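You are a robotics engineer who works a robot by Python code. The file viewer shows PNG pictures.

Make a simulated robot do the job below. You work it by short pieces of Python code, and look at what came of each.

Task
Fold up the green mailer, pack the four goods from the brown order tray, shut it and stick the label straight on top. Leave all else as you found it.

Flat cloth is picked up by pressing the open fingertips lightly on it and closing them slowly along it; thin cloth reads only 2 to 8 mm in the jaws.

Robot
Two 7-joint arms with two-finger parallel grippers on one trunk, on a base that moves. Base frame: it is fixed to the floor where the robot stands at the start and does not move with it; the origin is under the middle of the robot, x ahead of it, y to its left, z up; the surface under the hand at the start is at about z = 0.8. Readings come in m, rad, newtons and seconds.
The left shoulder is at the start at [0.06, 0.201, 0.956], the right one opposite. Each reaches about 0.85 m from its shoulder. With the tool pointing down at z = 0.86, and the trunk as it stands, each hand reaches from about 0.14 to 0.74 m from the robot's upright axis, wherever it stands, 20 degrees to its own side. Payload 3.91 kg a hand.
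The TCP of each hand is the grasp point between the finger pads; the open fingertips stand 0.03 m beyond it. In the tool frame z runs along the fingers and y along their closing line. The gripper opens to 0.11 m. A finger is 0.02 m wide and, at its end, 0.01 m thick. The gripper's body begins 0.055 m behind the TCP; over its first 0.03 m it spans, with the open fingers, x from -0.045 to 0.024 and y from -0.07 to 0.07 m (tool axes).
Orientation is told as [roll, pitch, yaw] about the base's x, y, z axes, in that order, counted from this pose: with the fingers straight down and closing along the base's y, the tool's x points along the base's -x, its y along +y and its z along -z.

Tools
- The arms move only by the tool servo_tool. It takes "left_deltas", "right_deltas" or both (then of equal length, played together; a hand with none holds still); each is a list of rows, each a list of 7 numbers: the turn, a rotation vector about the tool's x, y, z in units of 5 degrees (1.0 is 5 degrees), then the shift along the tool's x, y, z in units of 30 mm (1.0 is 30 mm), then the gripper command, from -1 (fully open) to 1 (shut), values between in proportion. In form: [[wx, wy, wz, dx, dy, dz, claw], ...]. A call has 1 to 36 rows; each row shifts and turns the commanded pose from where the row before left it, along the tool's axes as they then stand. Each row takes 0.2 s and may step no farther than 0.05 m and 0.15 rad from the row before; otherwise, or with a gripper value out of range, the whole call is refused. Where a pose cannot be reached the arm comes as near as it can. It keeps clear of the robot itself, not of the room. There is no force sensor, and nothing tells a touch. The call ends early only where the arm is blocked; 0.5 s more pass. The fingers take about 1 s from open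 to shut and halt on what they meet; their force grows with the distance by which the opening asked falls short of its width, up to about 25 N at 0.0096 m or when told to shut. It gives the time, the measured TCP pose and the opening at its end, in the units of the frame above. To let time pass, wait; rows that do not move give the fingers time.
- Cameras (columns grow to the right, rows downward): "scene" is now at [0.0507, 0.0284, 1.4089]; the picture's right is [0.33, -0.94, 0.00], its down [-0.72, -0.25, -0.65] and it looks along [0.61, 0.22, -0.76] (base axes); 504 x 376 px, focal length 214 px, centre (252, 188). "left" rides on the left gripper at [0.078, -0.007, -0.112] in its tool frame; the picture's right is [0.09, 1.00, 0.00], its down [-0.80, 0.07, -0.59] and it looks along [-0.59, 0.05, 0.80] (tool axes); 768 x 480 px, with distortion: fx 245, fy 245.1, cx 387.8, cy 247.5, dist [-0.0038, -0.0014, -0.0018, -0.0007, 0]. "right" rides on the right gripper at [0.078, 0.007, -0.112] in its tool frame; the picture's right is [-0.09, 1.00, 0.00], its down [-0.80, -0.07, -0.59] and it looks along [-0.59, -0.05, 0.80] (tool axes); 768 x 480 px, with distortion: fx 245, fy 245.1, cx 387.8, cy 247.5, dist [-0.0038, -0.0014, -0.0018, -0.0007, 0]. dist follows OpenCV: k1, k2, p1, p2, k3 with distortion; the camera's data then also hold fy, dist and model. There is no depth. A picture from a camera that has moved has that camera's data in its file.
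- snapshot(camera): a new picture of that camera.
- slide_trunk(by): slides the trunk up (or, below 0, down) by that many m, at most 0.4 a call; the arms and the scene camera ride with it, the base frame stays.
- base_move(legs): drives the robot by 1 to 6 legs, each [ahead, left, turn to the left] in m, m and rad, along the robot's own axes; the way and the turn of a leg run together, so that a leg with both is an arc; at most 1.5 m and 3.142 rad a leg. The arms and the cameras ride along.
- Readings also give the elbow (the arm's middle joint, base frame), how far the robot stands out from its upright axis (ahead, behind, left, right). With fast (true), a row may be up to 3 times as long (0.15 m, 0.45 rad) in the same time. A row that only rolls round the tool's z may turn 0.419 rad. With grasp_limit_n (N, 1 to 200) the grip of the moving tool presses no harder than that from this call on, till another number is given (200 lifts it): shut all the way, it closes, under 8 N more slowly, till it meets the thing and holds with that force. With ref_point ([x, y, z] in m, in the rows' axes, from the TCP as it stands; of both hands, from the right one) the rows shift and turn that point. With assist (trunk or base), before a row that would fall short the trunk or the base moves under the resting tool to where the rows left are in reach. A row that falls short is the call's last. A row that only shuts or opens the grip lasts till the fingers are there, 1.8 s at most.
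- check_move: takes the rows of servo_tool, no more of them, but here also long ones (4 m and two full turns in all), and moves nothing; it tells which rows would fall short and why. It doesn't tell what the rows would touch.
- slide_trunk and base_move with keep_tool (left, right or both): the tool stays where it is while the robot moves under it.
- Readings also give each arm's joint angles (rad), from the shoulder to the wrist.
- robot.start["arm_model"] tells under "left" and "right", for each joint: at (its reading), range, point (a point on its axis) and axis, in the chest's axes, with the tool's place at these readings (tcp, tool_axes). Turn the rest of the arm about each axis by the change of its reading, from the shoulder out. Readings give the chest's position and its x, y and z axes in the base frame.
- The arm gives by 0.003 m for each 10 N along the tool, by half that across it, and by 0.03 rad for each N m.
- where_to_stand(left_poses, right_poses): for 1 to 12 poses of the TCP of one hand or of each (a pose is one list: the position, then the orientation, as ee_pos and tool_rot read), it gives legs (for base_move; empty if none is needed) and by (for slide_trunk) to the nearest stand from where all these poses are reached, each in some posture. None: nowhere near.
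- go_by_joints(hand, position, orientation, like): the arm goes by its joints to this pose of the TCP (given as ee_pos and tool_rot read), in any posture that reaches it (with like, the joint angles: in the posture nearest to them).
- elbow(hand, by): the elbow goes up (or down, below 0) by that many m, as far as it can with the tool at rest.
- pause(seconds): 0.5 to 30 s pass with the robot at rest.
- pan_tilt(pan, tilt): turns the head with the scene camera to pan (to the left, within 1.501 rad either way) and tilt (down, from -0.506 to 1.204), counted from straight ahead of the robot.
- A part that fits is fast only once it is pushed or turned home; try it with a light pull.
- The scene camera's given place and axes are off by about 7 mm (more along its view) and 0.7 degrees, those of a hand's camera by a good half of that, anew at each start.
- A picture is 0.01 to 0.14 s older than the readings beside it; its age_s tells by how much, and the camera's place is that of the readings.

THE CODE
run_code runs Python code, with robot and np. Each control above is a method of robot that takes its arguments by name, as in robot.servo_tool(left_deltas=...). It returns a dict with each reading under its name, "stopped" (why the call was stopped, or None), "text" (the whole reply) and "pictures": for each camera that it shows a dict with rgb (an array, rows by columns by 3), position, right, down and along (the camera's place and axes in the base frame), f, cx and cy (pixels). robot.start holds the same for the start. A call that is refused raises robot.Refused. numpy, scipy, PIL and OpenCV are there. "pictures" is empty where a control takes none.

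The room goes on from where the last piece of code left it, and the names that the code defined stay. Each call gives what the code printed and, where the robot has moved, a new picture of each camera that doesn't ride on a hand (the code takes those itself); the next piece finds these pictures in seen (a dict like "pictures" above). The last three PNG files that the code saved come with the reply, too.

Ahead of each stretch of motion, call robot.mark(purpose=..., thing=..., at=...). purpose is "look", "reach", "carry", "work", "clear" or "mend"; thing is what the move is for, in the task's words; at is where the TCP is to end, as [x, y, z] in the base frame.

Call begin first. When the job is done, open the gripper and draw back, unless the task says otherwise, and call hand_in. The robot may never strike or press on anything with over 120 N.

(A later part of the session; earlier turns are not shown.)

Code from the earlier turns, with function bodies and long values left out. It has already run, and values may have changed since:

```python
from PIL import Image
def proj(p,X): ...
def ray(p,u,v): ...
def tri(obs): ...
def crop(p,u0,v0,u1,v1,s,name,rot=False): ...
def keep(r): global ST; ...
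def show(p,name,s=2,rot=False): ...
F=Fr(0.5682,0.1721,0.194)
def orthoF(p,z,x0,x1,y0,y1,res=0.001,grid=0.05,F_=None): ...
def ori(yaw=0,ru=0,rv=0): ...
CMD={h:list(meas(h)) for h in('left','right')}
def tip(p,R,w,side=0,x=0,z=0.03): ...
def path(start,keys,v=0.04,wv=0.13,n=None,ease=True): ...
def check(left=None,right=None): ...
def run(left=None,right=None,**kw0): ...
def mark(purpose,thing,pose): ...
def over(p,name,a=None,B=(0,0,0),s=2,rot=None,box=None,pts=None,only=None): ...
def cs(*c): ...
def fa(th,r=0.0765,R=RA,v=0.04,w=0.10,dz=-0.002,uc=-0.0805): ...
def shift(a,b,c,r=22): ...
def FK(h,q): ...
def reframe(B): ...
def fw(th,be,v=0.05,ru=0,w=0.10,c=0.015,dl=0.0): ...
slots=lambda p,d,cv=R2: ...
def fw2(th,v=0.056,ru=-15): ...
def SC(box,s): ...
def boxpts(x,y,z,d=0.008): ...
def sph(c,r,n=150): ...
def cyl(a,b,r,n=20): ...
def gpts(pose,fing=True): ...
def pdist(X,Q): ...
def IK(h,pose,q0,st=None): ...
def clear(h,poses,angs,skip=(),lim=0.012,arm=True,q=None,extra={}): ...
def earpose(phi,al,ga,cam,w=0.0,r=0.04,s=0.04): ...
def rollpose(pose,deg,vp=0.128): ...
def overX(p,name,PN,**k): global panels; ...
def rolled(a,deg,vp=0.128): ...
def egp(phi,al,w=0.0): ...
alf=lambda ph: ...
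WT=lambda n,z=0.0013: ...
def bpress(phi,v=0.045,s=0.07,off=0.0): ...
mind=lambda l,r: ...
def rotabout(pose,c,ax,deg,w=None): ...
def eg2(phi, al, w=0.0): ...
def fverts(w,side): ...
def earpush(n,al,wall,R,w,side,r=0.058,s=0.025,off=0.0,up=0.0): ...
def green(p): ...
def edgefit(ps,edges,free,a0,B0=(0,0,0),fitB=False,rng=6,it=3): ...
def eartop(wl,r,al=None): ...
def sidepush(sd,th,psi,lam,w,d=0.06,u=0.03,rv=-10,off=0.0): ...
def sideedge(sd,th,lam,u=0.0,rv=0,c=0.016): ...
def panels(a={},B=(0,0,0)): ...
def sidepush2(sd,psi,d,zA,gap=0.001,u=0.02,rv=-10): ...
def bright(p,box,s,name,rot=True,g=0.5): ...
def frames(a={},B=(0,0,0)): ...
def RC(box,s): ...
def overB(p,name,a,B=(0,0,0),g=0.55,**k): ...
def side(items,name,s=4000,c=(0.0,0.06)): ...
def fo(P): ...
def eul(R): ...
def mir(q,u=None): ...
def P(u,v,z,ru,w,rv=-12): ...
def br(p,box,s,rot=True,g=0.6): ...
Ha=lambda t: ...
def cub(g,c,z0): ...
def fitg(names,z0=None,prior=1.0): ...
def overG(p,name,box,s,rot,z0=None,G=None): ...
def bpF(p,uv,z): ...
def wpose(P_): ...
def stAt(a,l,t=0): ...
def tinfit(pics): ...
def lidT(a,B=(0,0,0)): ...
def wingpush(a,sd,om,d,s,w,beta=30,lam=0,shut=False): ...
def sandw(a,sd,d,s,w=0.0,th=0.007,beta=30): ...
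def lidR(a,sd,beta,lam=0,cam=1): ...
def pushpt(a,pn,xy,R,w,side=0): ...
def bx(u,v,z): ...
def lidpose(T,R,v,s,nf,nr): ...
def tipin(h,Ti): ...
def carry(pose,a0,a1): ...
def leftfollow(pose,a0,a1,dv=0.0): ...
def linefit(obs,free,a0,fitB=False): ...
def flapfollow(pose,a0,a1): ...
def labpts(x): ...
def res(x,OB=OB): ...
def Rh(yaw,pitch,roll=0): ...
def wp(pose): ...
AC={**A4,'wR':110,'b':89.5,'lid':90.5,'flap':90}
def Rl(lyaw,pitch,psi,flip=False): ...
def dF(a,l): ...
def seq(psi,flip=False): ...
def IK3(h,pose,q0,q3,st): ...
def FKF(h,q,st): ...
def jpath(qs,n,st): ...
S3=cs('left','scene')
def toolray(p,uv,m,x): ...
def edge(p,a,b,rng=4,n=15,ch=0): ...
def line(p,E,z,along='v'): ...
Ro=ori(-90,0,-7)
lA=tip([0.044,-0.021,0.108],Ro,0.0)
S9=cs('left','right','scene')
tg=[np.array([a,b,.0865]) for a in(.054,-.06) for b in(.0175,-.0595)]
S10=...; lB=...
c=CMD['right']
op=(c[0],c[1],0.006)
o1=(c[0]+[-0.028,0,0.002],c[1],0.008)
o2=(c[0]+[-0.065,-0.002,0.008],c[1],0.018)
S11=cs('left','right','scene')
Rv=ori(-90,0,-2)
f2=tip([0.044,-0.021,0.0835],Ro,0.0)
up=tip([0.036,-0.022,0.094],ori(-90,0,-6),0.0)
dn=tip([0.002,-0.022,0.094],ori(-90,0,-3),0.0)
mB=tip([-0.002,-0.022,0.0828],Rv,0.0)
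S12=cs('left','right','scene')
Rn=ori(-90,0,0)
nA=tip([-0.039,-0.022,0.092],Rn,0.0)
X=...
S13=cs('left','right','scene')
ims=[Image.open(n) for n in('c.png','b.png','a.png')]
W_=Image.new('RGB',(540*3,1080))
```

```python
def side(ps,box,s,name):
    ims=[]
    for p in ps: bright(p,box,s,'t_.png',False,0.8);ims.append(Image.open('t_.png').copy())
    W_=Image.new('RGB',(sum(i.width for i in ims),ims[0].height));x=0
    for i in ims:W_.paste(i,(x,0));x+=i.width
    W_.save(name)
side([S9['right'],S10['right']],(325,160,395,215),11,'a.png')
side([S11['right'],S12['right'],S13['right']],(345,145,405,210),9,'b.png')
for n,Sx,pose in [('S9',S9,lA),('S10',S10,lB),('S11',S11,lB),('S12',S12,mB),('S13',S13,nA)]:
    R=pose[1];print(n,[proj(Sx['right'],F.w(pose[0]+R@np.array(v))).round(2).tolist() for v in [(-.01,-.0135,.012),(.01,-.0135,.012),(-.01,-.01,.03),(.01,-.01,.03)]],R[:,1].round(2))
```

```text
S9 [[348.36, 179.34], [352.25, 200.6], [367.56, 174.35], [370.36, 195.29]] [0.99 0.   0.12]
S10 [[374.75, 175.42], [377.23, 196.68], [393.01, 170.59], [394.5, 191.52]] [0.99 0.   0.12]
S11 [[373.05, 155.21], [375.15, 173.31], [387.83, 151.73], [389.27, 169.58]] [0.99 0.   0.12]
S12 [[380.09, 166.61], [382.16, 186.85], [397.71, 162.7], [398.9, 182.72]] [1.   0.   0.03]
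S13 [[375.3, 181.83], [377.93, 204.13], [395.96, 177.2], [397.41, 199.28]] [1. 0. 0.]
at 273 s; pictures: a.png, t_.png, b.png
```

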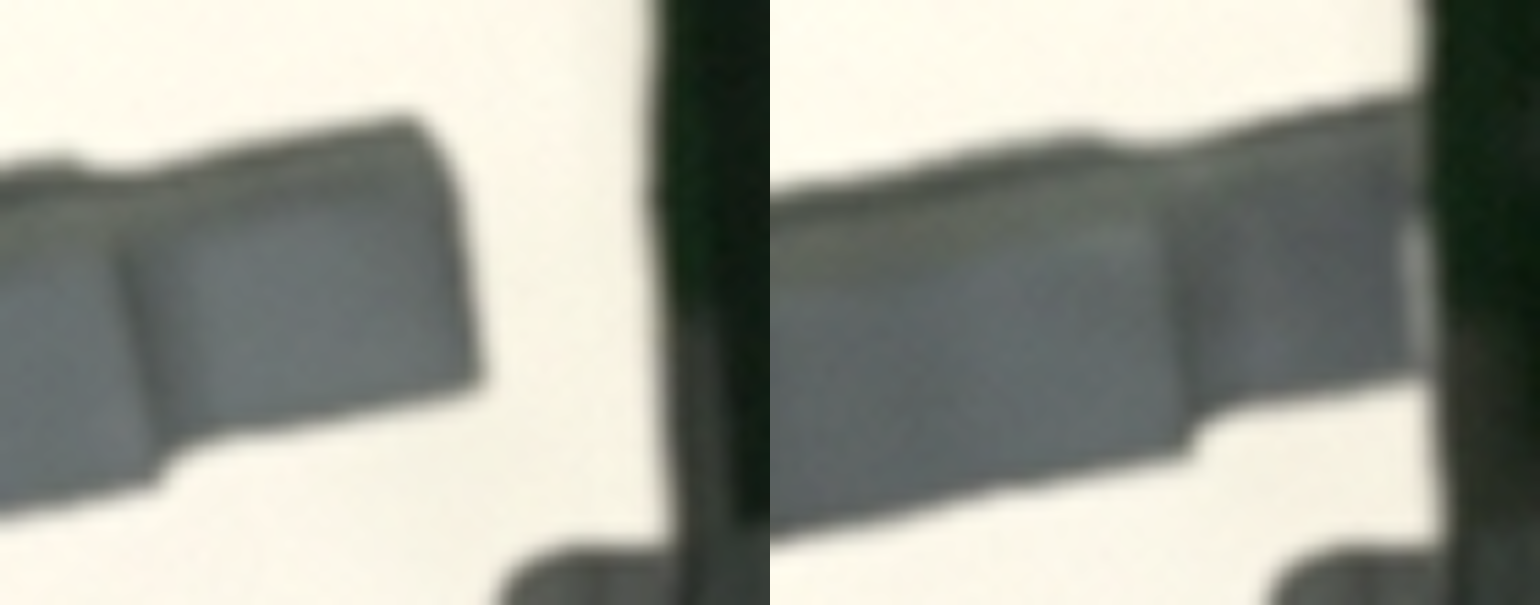

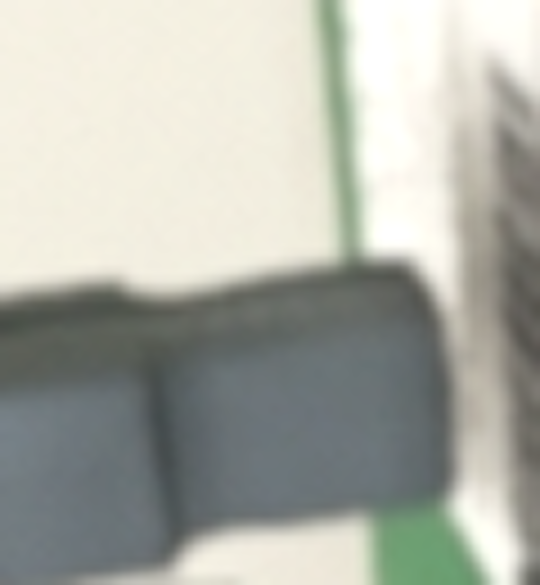

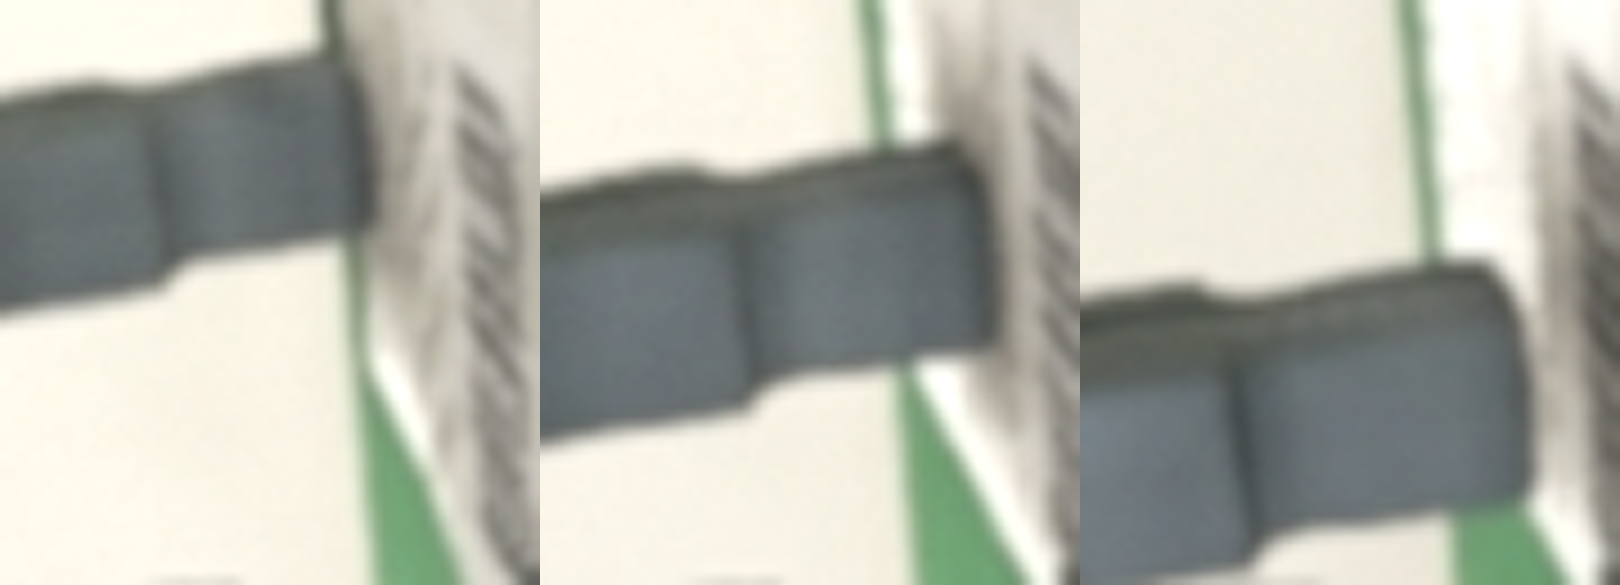

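```python
cL=RC((280,80,620,300),4);cR=SC((370,105,430,225),9)
for n,a,b in [('farR',(492,152),(1175-1080,135)),('nearR',(1072,203),(1445-1080,350))]:
    Xw,e=tri([(S13['left'],*cL(*a)),(S13['right'],*cR(*b))]);print(n,F.l(Xw).round(4),e)
nB=tip([-0.039,-0.022,0.0802],Rn,0.0)
X=[tip([-0.039,-0.022,z],Rn,0.0) for z in(0.087,0.083,0.0802,0.0802)]
mark('work','label',nB)
run(X,None)
S14=cs('left','right','scene')
side([S13['right'],S14['right']],(355,100,435,225),9,'a.png')
for Sx,pose in [(S13,nA),(S14,nB)]:print([proj(Sx['right'],F.w(pose[0]+pose[1]@np.array(v))).round(2).tolist() for v in [(.01,-.01,.03)]])
crop(S14['right'],330,0,540,240,5,'b.png')
```

```text
farR [ 0.0502 -0.0611  0.0866] [array([0.1, 0.5]), array([0.3, 0.3])]
nearR [-0.0626 -0.0608  0.0828] [array([-0.1, -0.5]), array([-0.4, -0.4])]
t 273.8
left tcp [-0.0403 -0.0211  0.1137] err mm [-1.3  0.9  3.5] rot err [-0.23 -0.    0.09] w 0.0000/0.0000 q [-0.538, 0.93, -0.204, 1.033, -0.161, 1.328, -1.162]
right tcp [-0.1354 -0.0235  0.1155] err mm [-0.4  2.5  0.3] rot err [-0.17  0.24  0.09] w 0.0179/0.0180 q [-0.867, 0.822, -0.105, 2.18, 0.922, -1.274, -1.993]
left cam tcp err [0.3 3.6 0.5]
right cam tcp err [0.1 1.6 0.7]
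[[397.41, 199.28]]
[[410.34, 196.91]]
at 274 s; pictures: scene, t_.png, a.png, b.png
```

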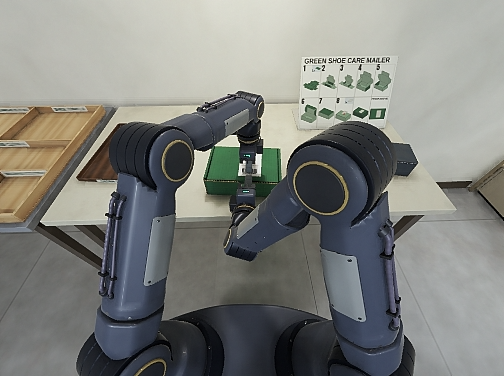

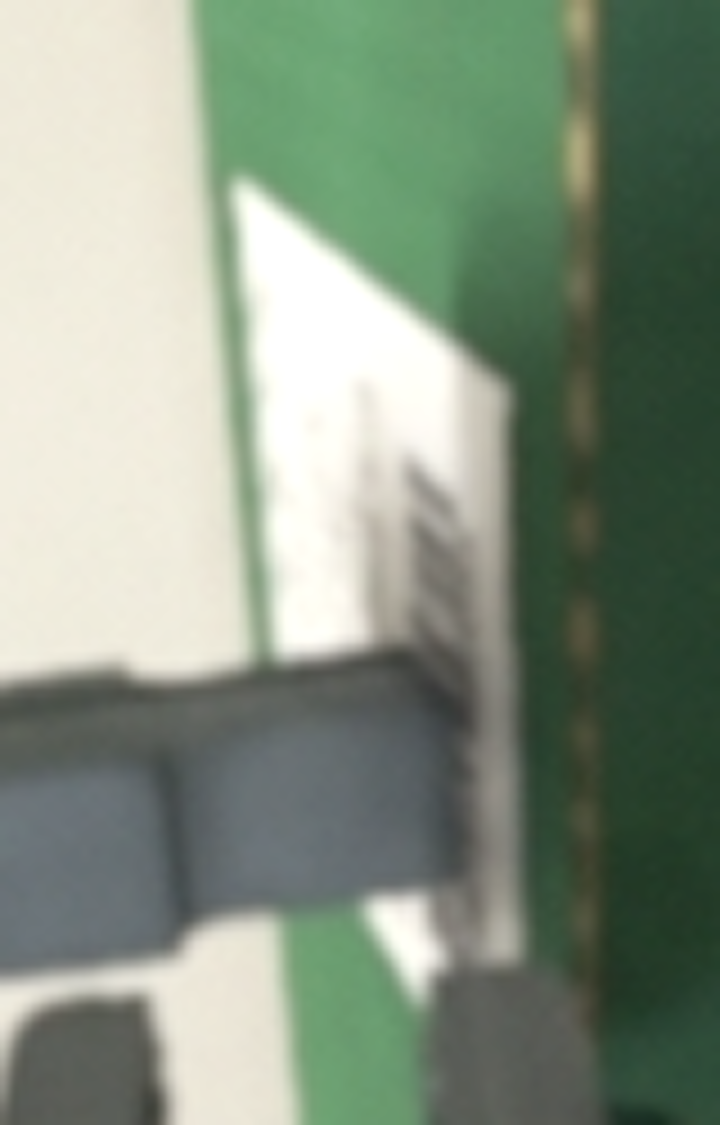

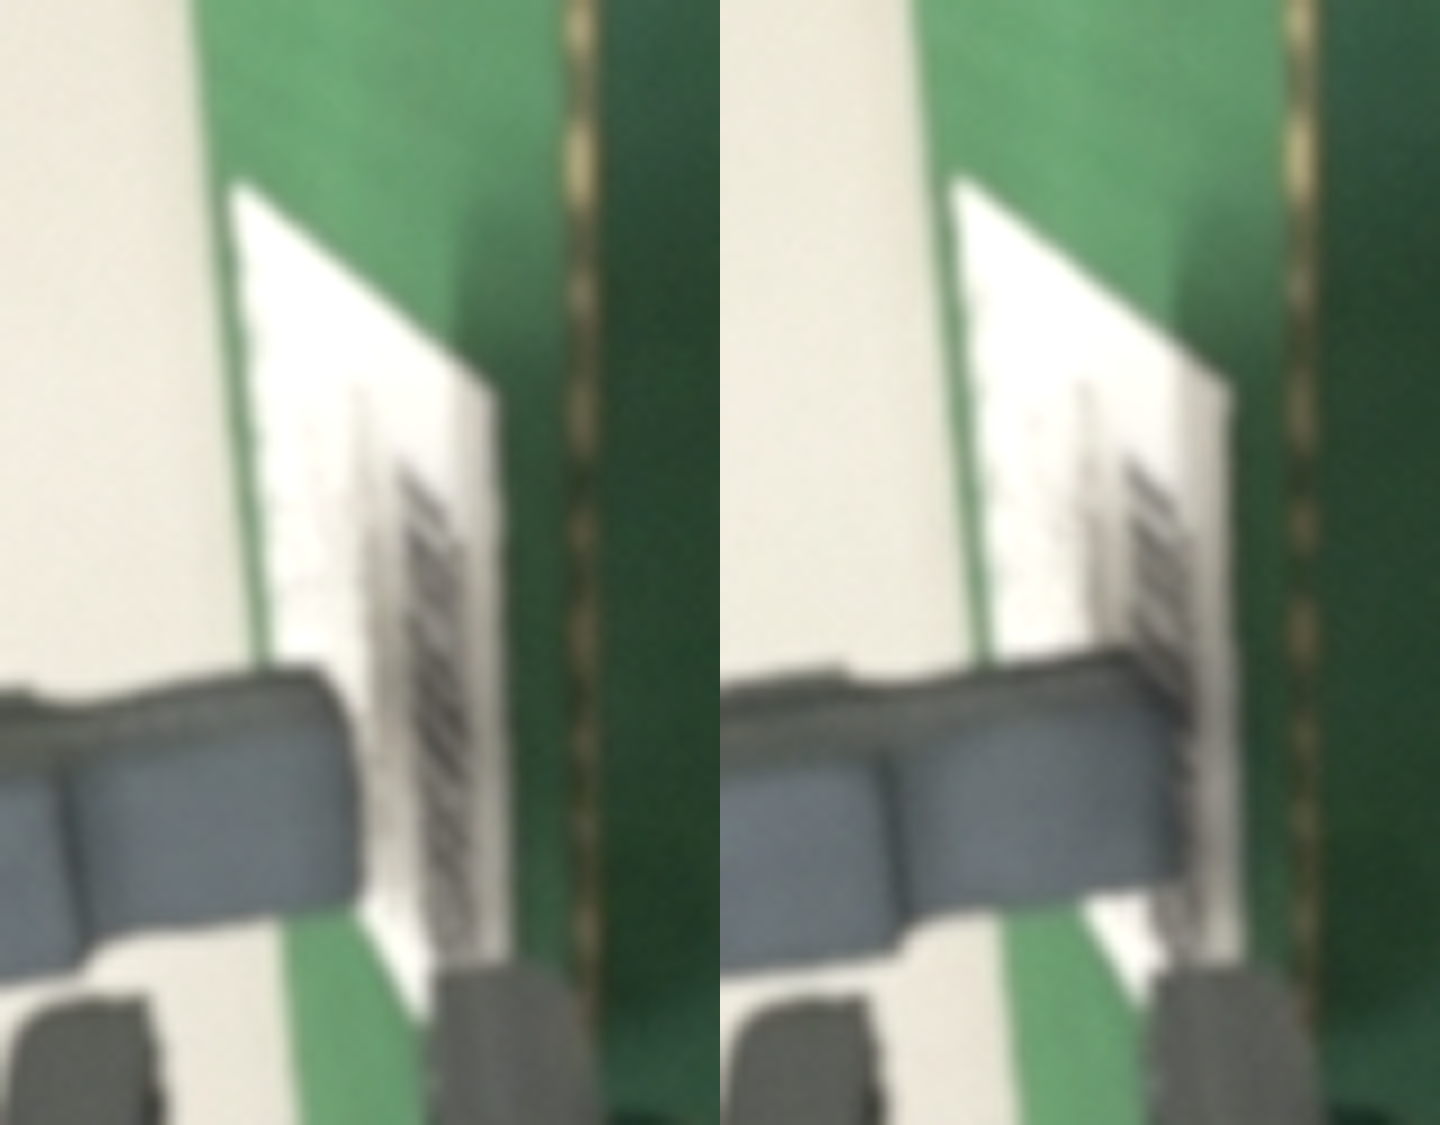

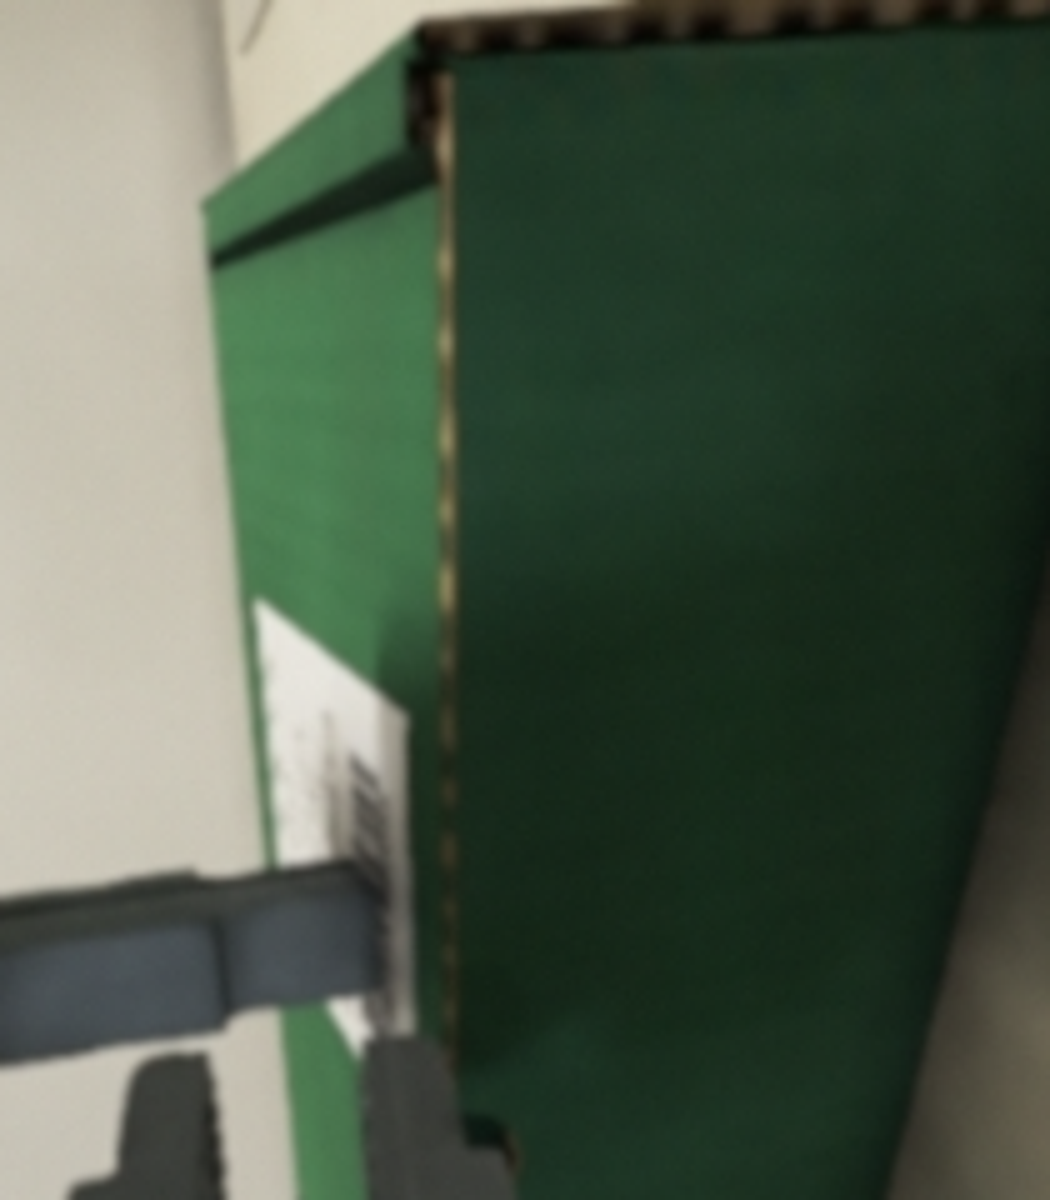

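```python
R2_=ori(-90,0,-2.5);R4_=ori(-90,0,-4)
T_=lambda u,z,R:tip([u,-0.022,z],R,0.0)
m2=T_(-0.004,0.0800,R2_);f3=T_(0.036,0.0804,R4_)
X=[T_(-0.039,0.0792,Rn),T_(-0.039,0.0792,Rn),T_(-0.038,0.0875,Rn),T_(-0.025,0.092,ori(-90,0,-1)),T_(-0.009,0.091,ori(-90,0,-2)),T_(-0.004,0.086,R2_),m2,m2,m2,
   T_(-0.003,0.088,R2_),T_(0.011,0.093,ori(-90,0,-3)),T_(0.030,0.092,R4_),T_(0.036,0.087,R4_),f3,f3]
check(X,None)
mark('work','label',f3)
run(X,None)
S15=cs('left','right','scene')
crop(S15['right'],330,0,540,240,5,'b.png');crop(S15['left'],100,60,500,320,3,'a.png',True)
```

```text
15 rows every row is in reach
t 276.9
left tcp [ 0.0337 -0.0211  0.1153] err mm [-0.2  0.9  5. ] rot err [-0.11 -0.35 -0.02] w 0.0000/0.0000 q [-0.461, 1.138, -0.194, 0.616, -0.175, 1.452, -1.229]
right tcp [-0.1357 -0.0237  0.1158] err mm [-0.7  2.3  0.6] rot err [-0.17  0.24  0.09] w 0.0179/0.0180 q [-0.869, 0.82, -0.103, 2.182, 0.923, -1.274, -1.993]
left cam tcp err [0.2 2.  3.2]
right cam tcp err [-0.2  1.4  0.9]
at 277 s; pictures: scene, b.png, a.png
```

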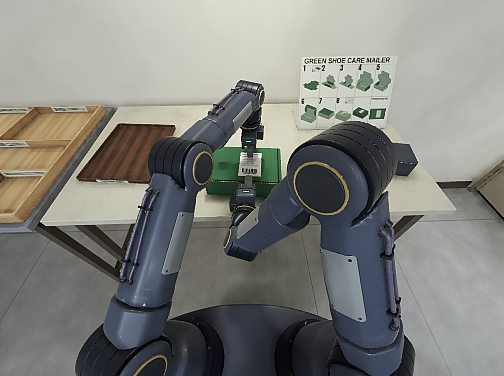

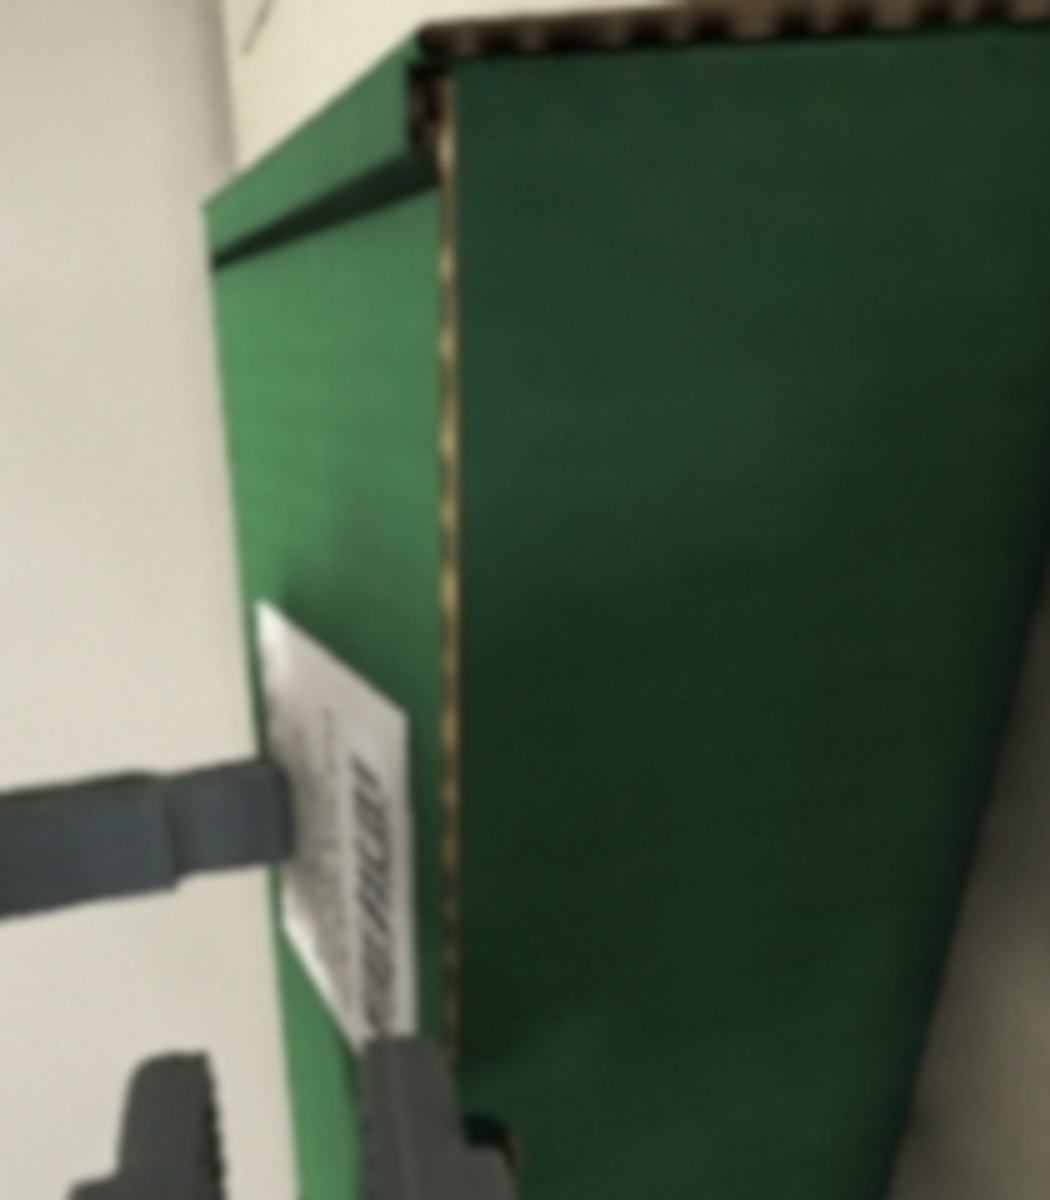

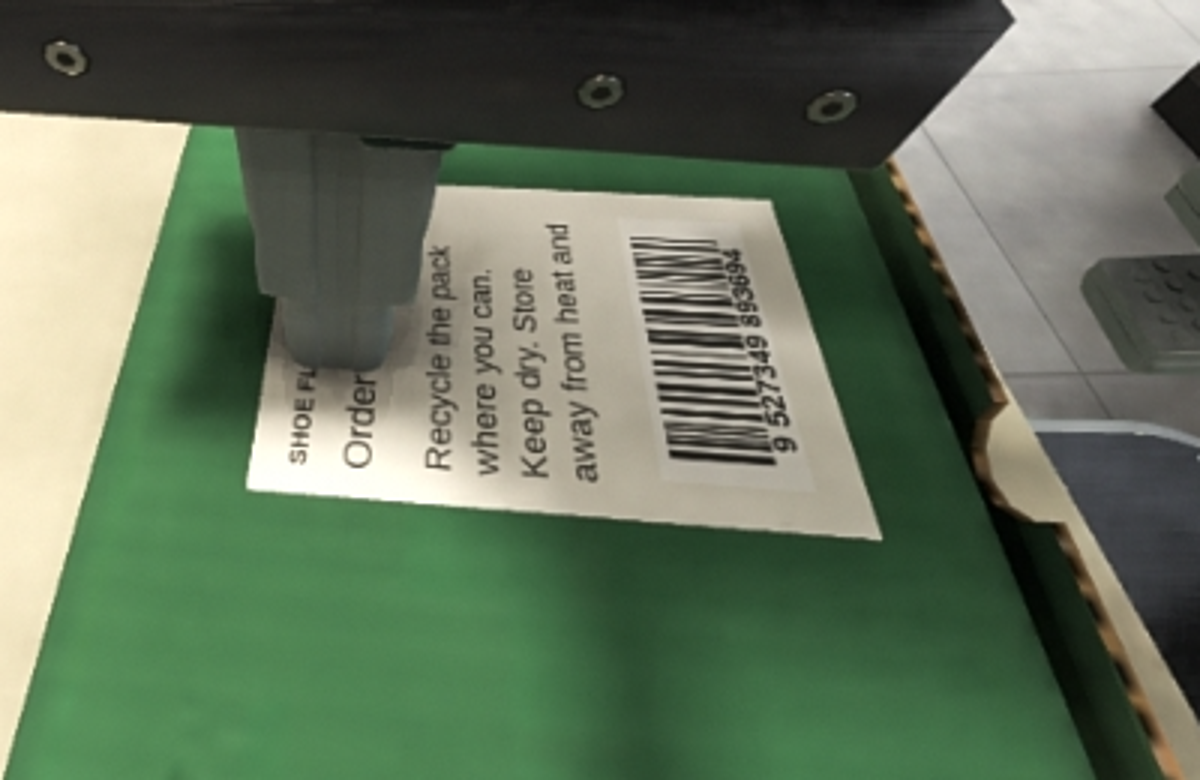

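```python
lE=(np.array([-0.07,0.17,0.25]),ori(-90,-12,-12),0.11)
XL=path(CMD['left'],[(CMD['left'][0]+[-0.003,0.002,0.035],R4_,0.004),(np.array([-0.01,0.06,0.215]),ori(-90,-6,-8),0.06),lE],v=0.04)
rE=(np.array([-0.17,-0.25,0.17]),Rl(0,12,0,True),0.11)
XR=path(CMD['right'],[(np.array([-0.158,-0.07,0.135]),CMD['right'][1],0.04),rE],n=len(XL))
check(XL,XR);print(min(mind(a,b) for a,b in zip(XL,XR)))
clear('right',XR,AC,lim=0.02,arm=False)
mark('clear','green mailer with its label',lE)
run(XL,XR)
S16=cs('left','right','scene')
show(S16['scene'],'a.png',2.5);show(S16['left'],'b.png',1.6,True)
Image.fromarray(np.asarray(orthoF(S16['left'],0.085,-0.12,0.12,-0.16,0.16,res=0.0004))).save('c.png')
```

```text
9 rows every row is in reach
0.083
0 [-0.145 -0.042  0.123]  | 
1 [-0.156 -0.062  0.132]  | 
2 [-0.16  -0.087  0.14 ]  | 
3 [-0.164 -0.115  0.148]  | 
4 [-0.166 -0.144  0.155]  | 
5 [-0.168 -0.174  0.161]  | 
6 [-0.169 -0.203  0.166]  | 
7 [-0.17  -0.229  0.169]  | 
8 [-0.17 -0.25  0.17]  | 
t 279.2
left tcp [-0.0702  0.1717  0.2491] err mm [-0.2  1.7 -0.9] rot err [-0.26  0.25  0.1 ] w 0.1094/0.1100 q [-0.265, 0.421, -0.199, 1.223, -0.065, 1.319, -1.525]
right tcp [-0.1722 -0.2481  0.1702] err mm [-2.2  1.9  0.2] rot err [-0.17 -0.04  0.06] w 0.1097/0.1100 q [-0.499, 0.096, -0.422, 2.609, 0.225, -0.946, -1.986]
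left cam tcp err [ 1.6  1.  -0.9]
right cam tcp err [-1.4  0.4 -0.5]
at 279 s; pictures: scene, a.png, b.png, c.png
```

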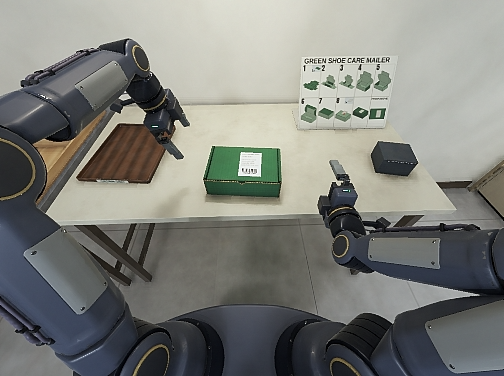

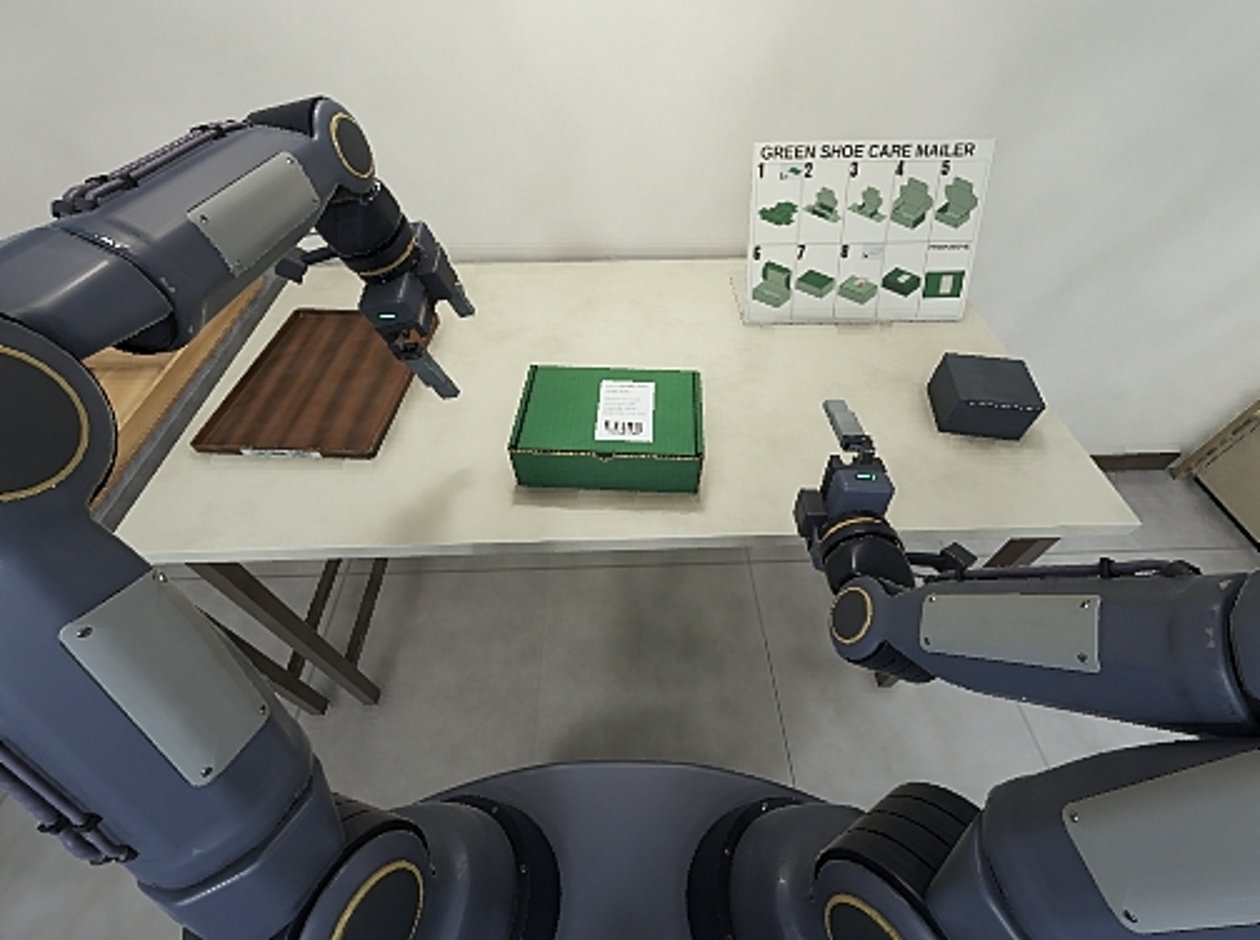

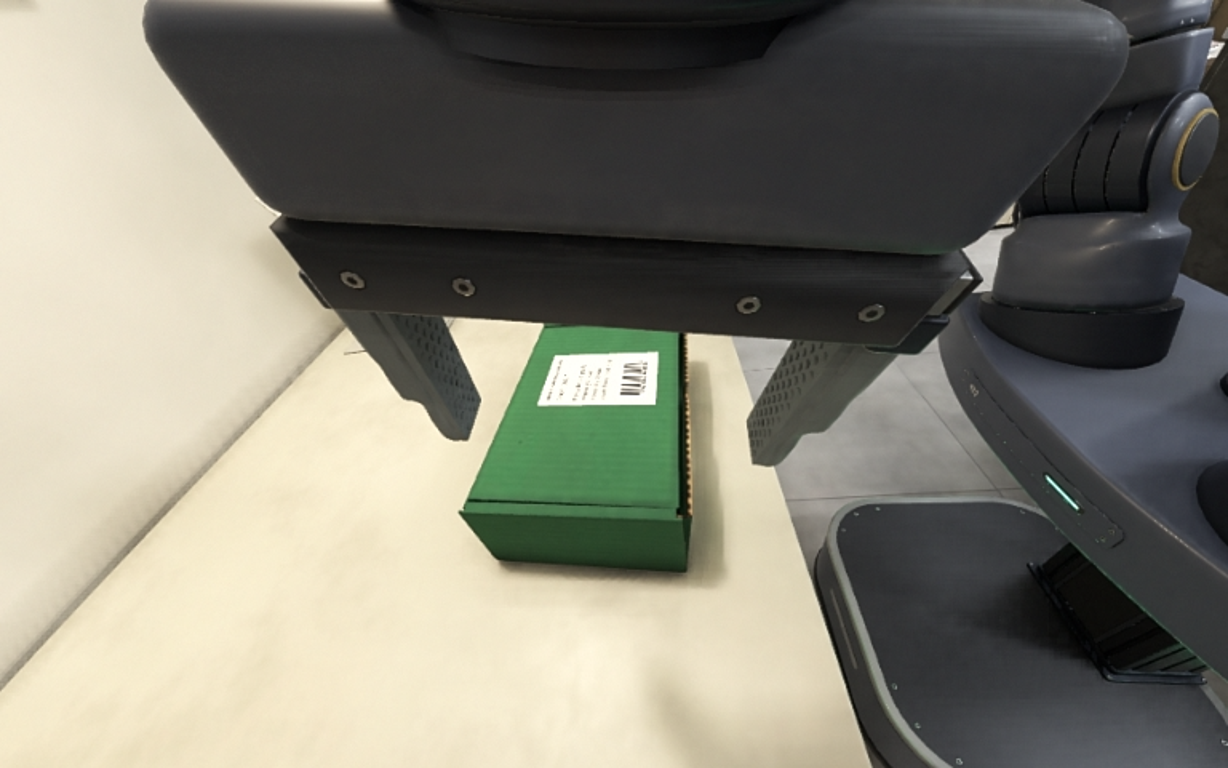

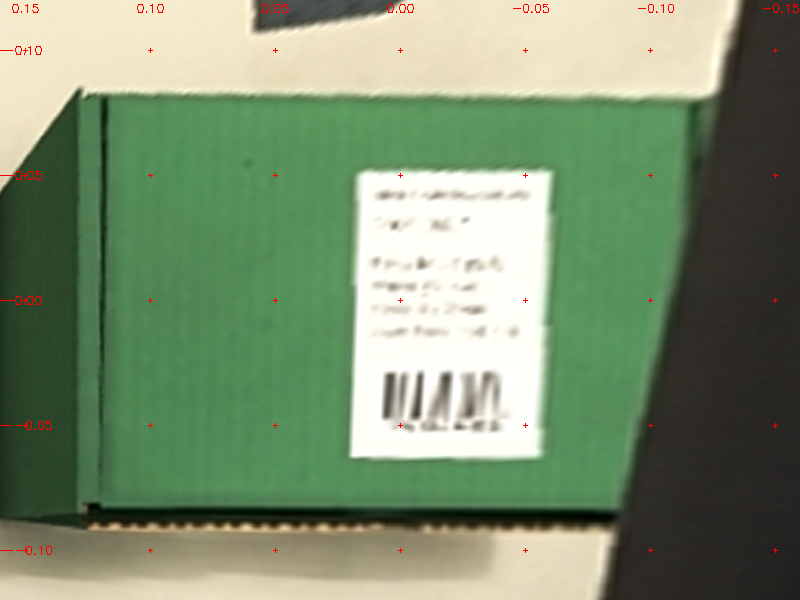

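```python
keep(robot.pause(seconds=3))
S17=cs('left','right','scene');p=S17['left']
def onlid(p,uv):
    o=F.l(p['position']);dd=F.R.T@ray(p,*uv);k=0.036
    t=(0.0868+k*(o[0]-0.082)-o[2])/(dd[2]-k*dd[0]);return o+dd*t
def ang(a,b,along):
    A,B=[proj(p,F.w(np.array([x[0],x[1],0.0868+0.036*(x[0]-0.082)]))) for x in(a,b)]
    Z=np.array([onlid(p,uv) for uv in edge(p,A,B,3)])
    k=np.polyfit(Z[:,1],Z[:,0],1) if along=='v' else np.polyfit(Z[:,0],Z[:,1],1)
    return round(float(np.degrees(np.arctan(k[0]))*(-1 if along=='v' else 1)),2),round(float(k[1]),4)
print('lid back',ang((.082,.10),(.082,-.09),'v'))
print('label far',ang((.051,.01),(.051,-.055),'v'),'near',ang((-.062,.01),(-.062,-.055),'v'))
print('label left',ang((.045,.016),(-.055,.016),'u'),'right',ang((.045,-.061),(-.055,-.061),'u'))
d_=np.abs(S17['scene']['rgb'].astype(int)-S16['scene']['rgb'].astype(int)).max(2);print('scene change at box',d_[140:200,200:285].mean().round(2),d_[140:200,200:285].max())
side([S3['scene'],S17['scene']],(280,45,440,190),4.5,'a.png')
side([S16['left'],S17['left']],(320,110,500,290),4,'b.png')
```

```text
left cam tcp err [ 0.4  0.9 -2.5]
right cam tcp err [-1.1  0.7 -0. ]
lid back (-0.45, 0.0779)
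label far (-0.06, 0.0489) near (0.05, -0.0641)
label left (0.49, 0.0199) right (0.68, -0.0561)
scene change at box 2.02 78
at 282 s; pictures: scene, a.png, t_.png, b.png
```

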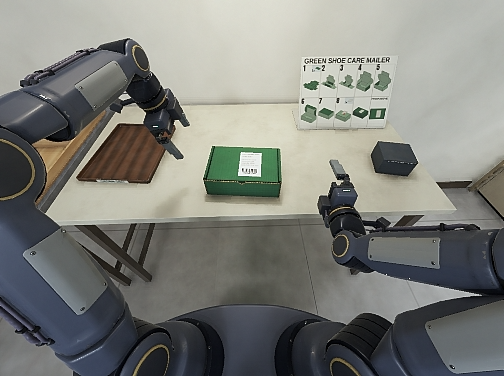

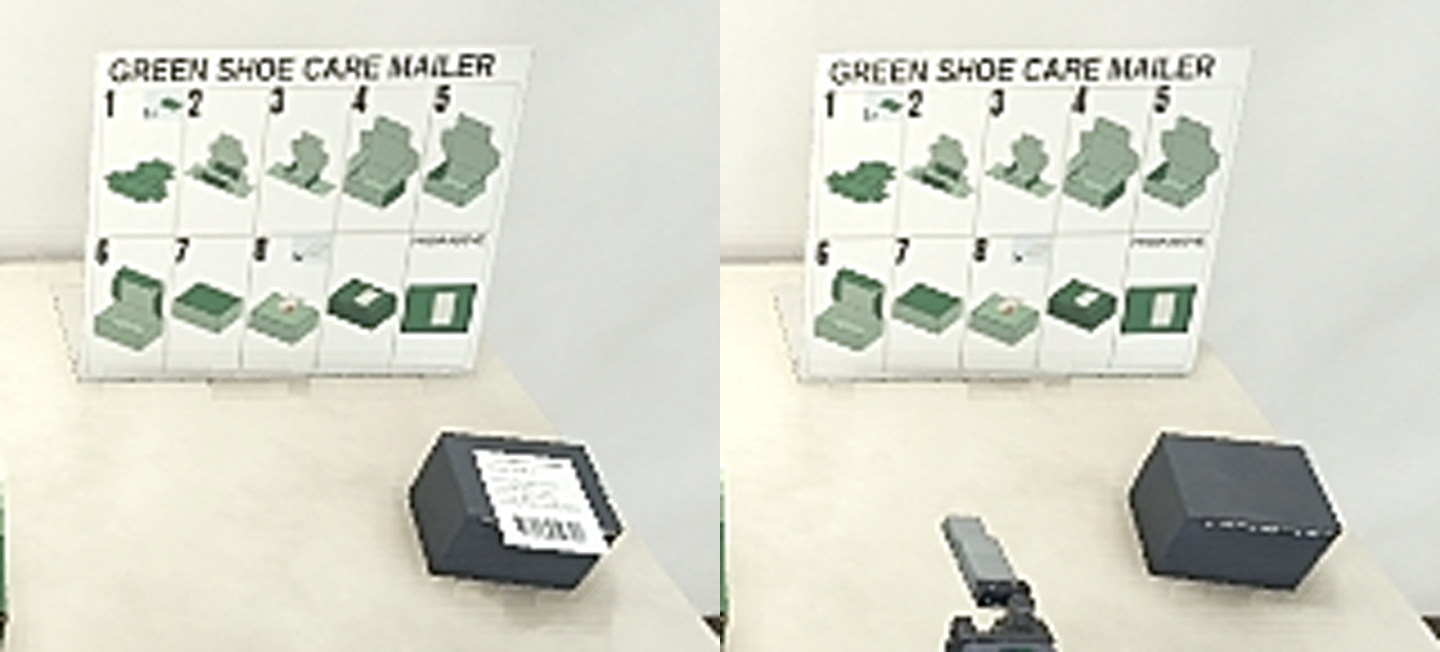

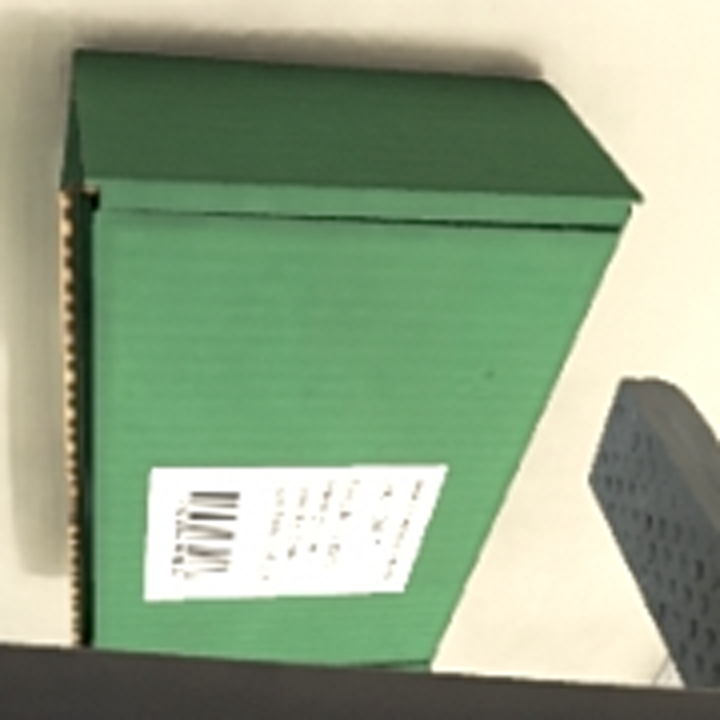

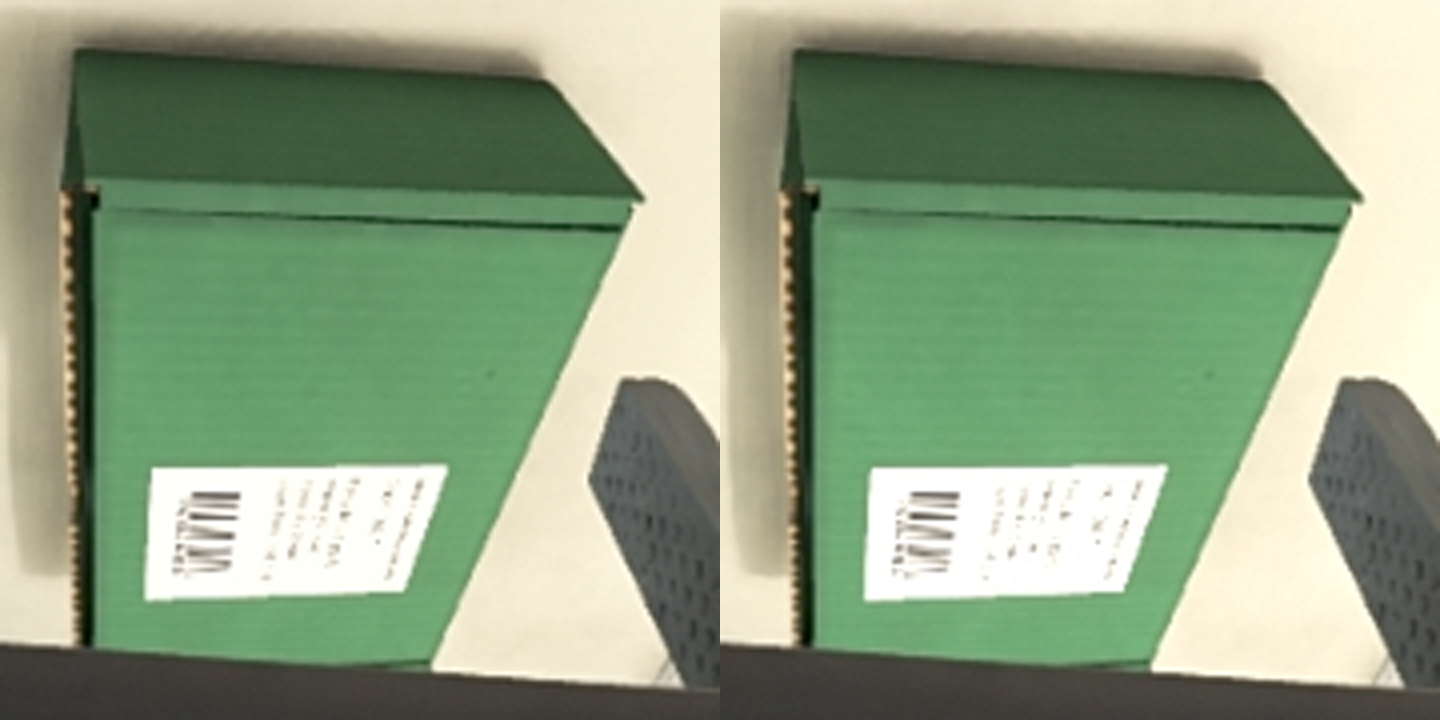

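Request:
hand_in()

```text
Handed in.
```

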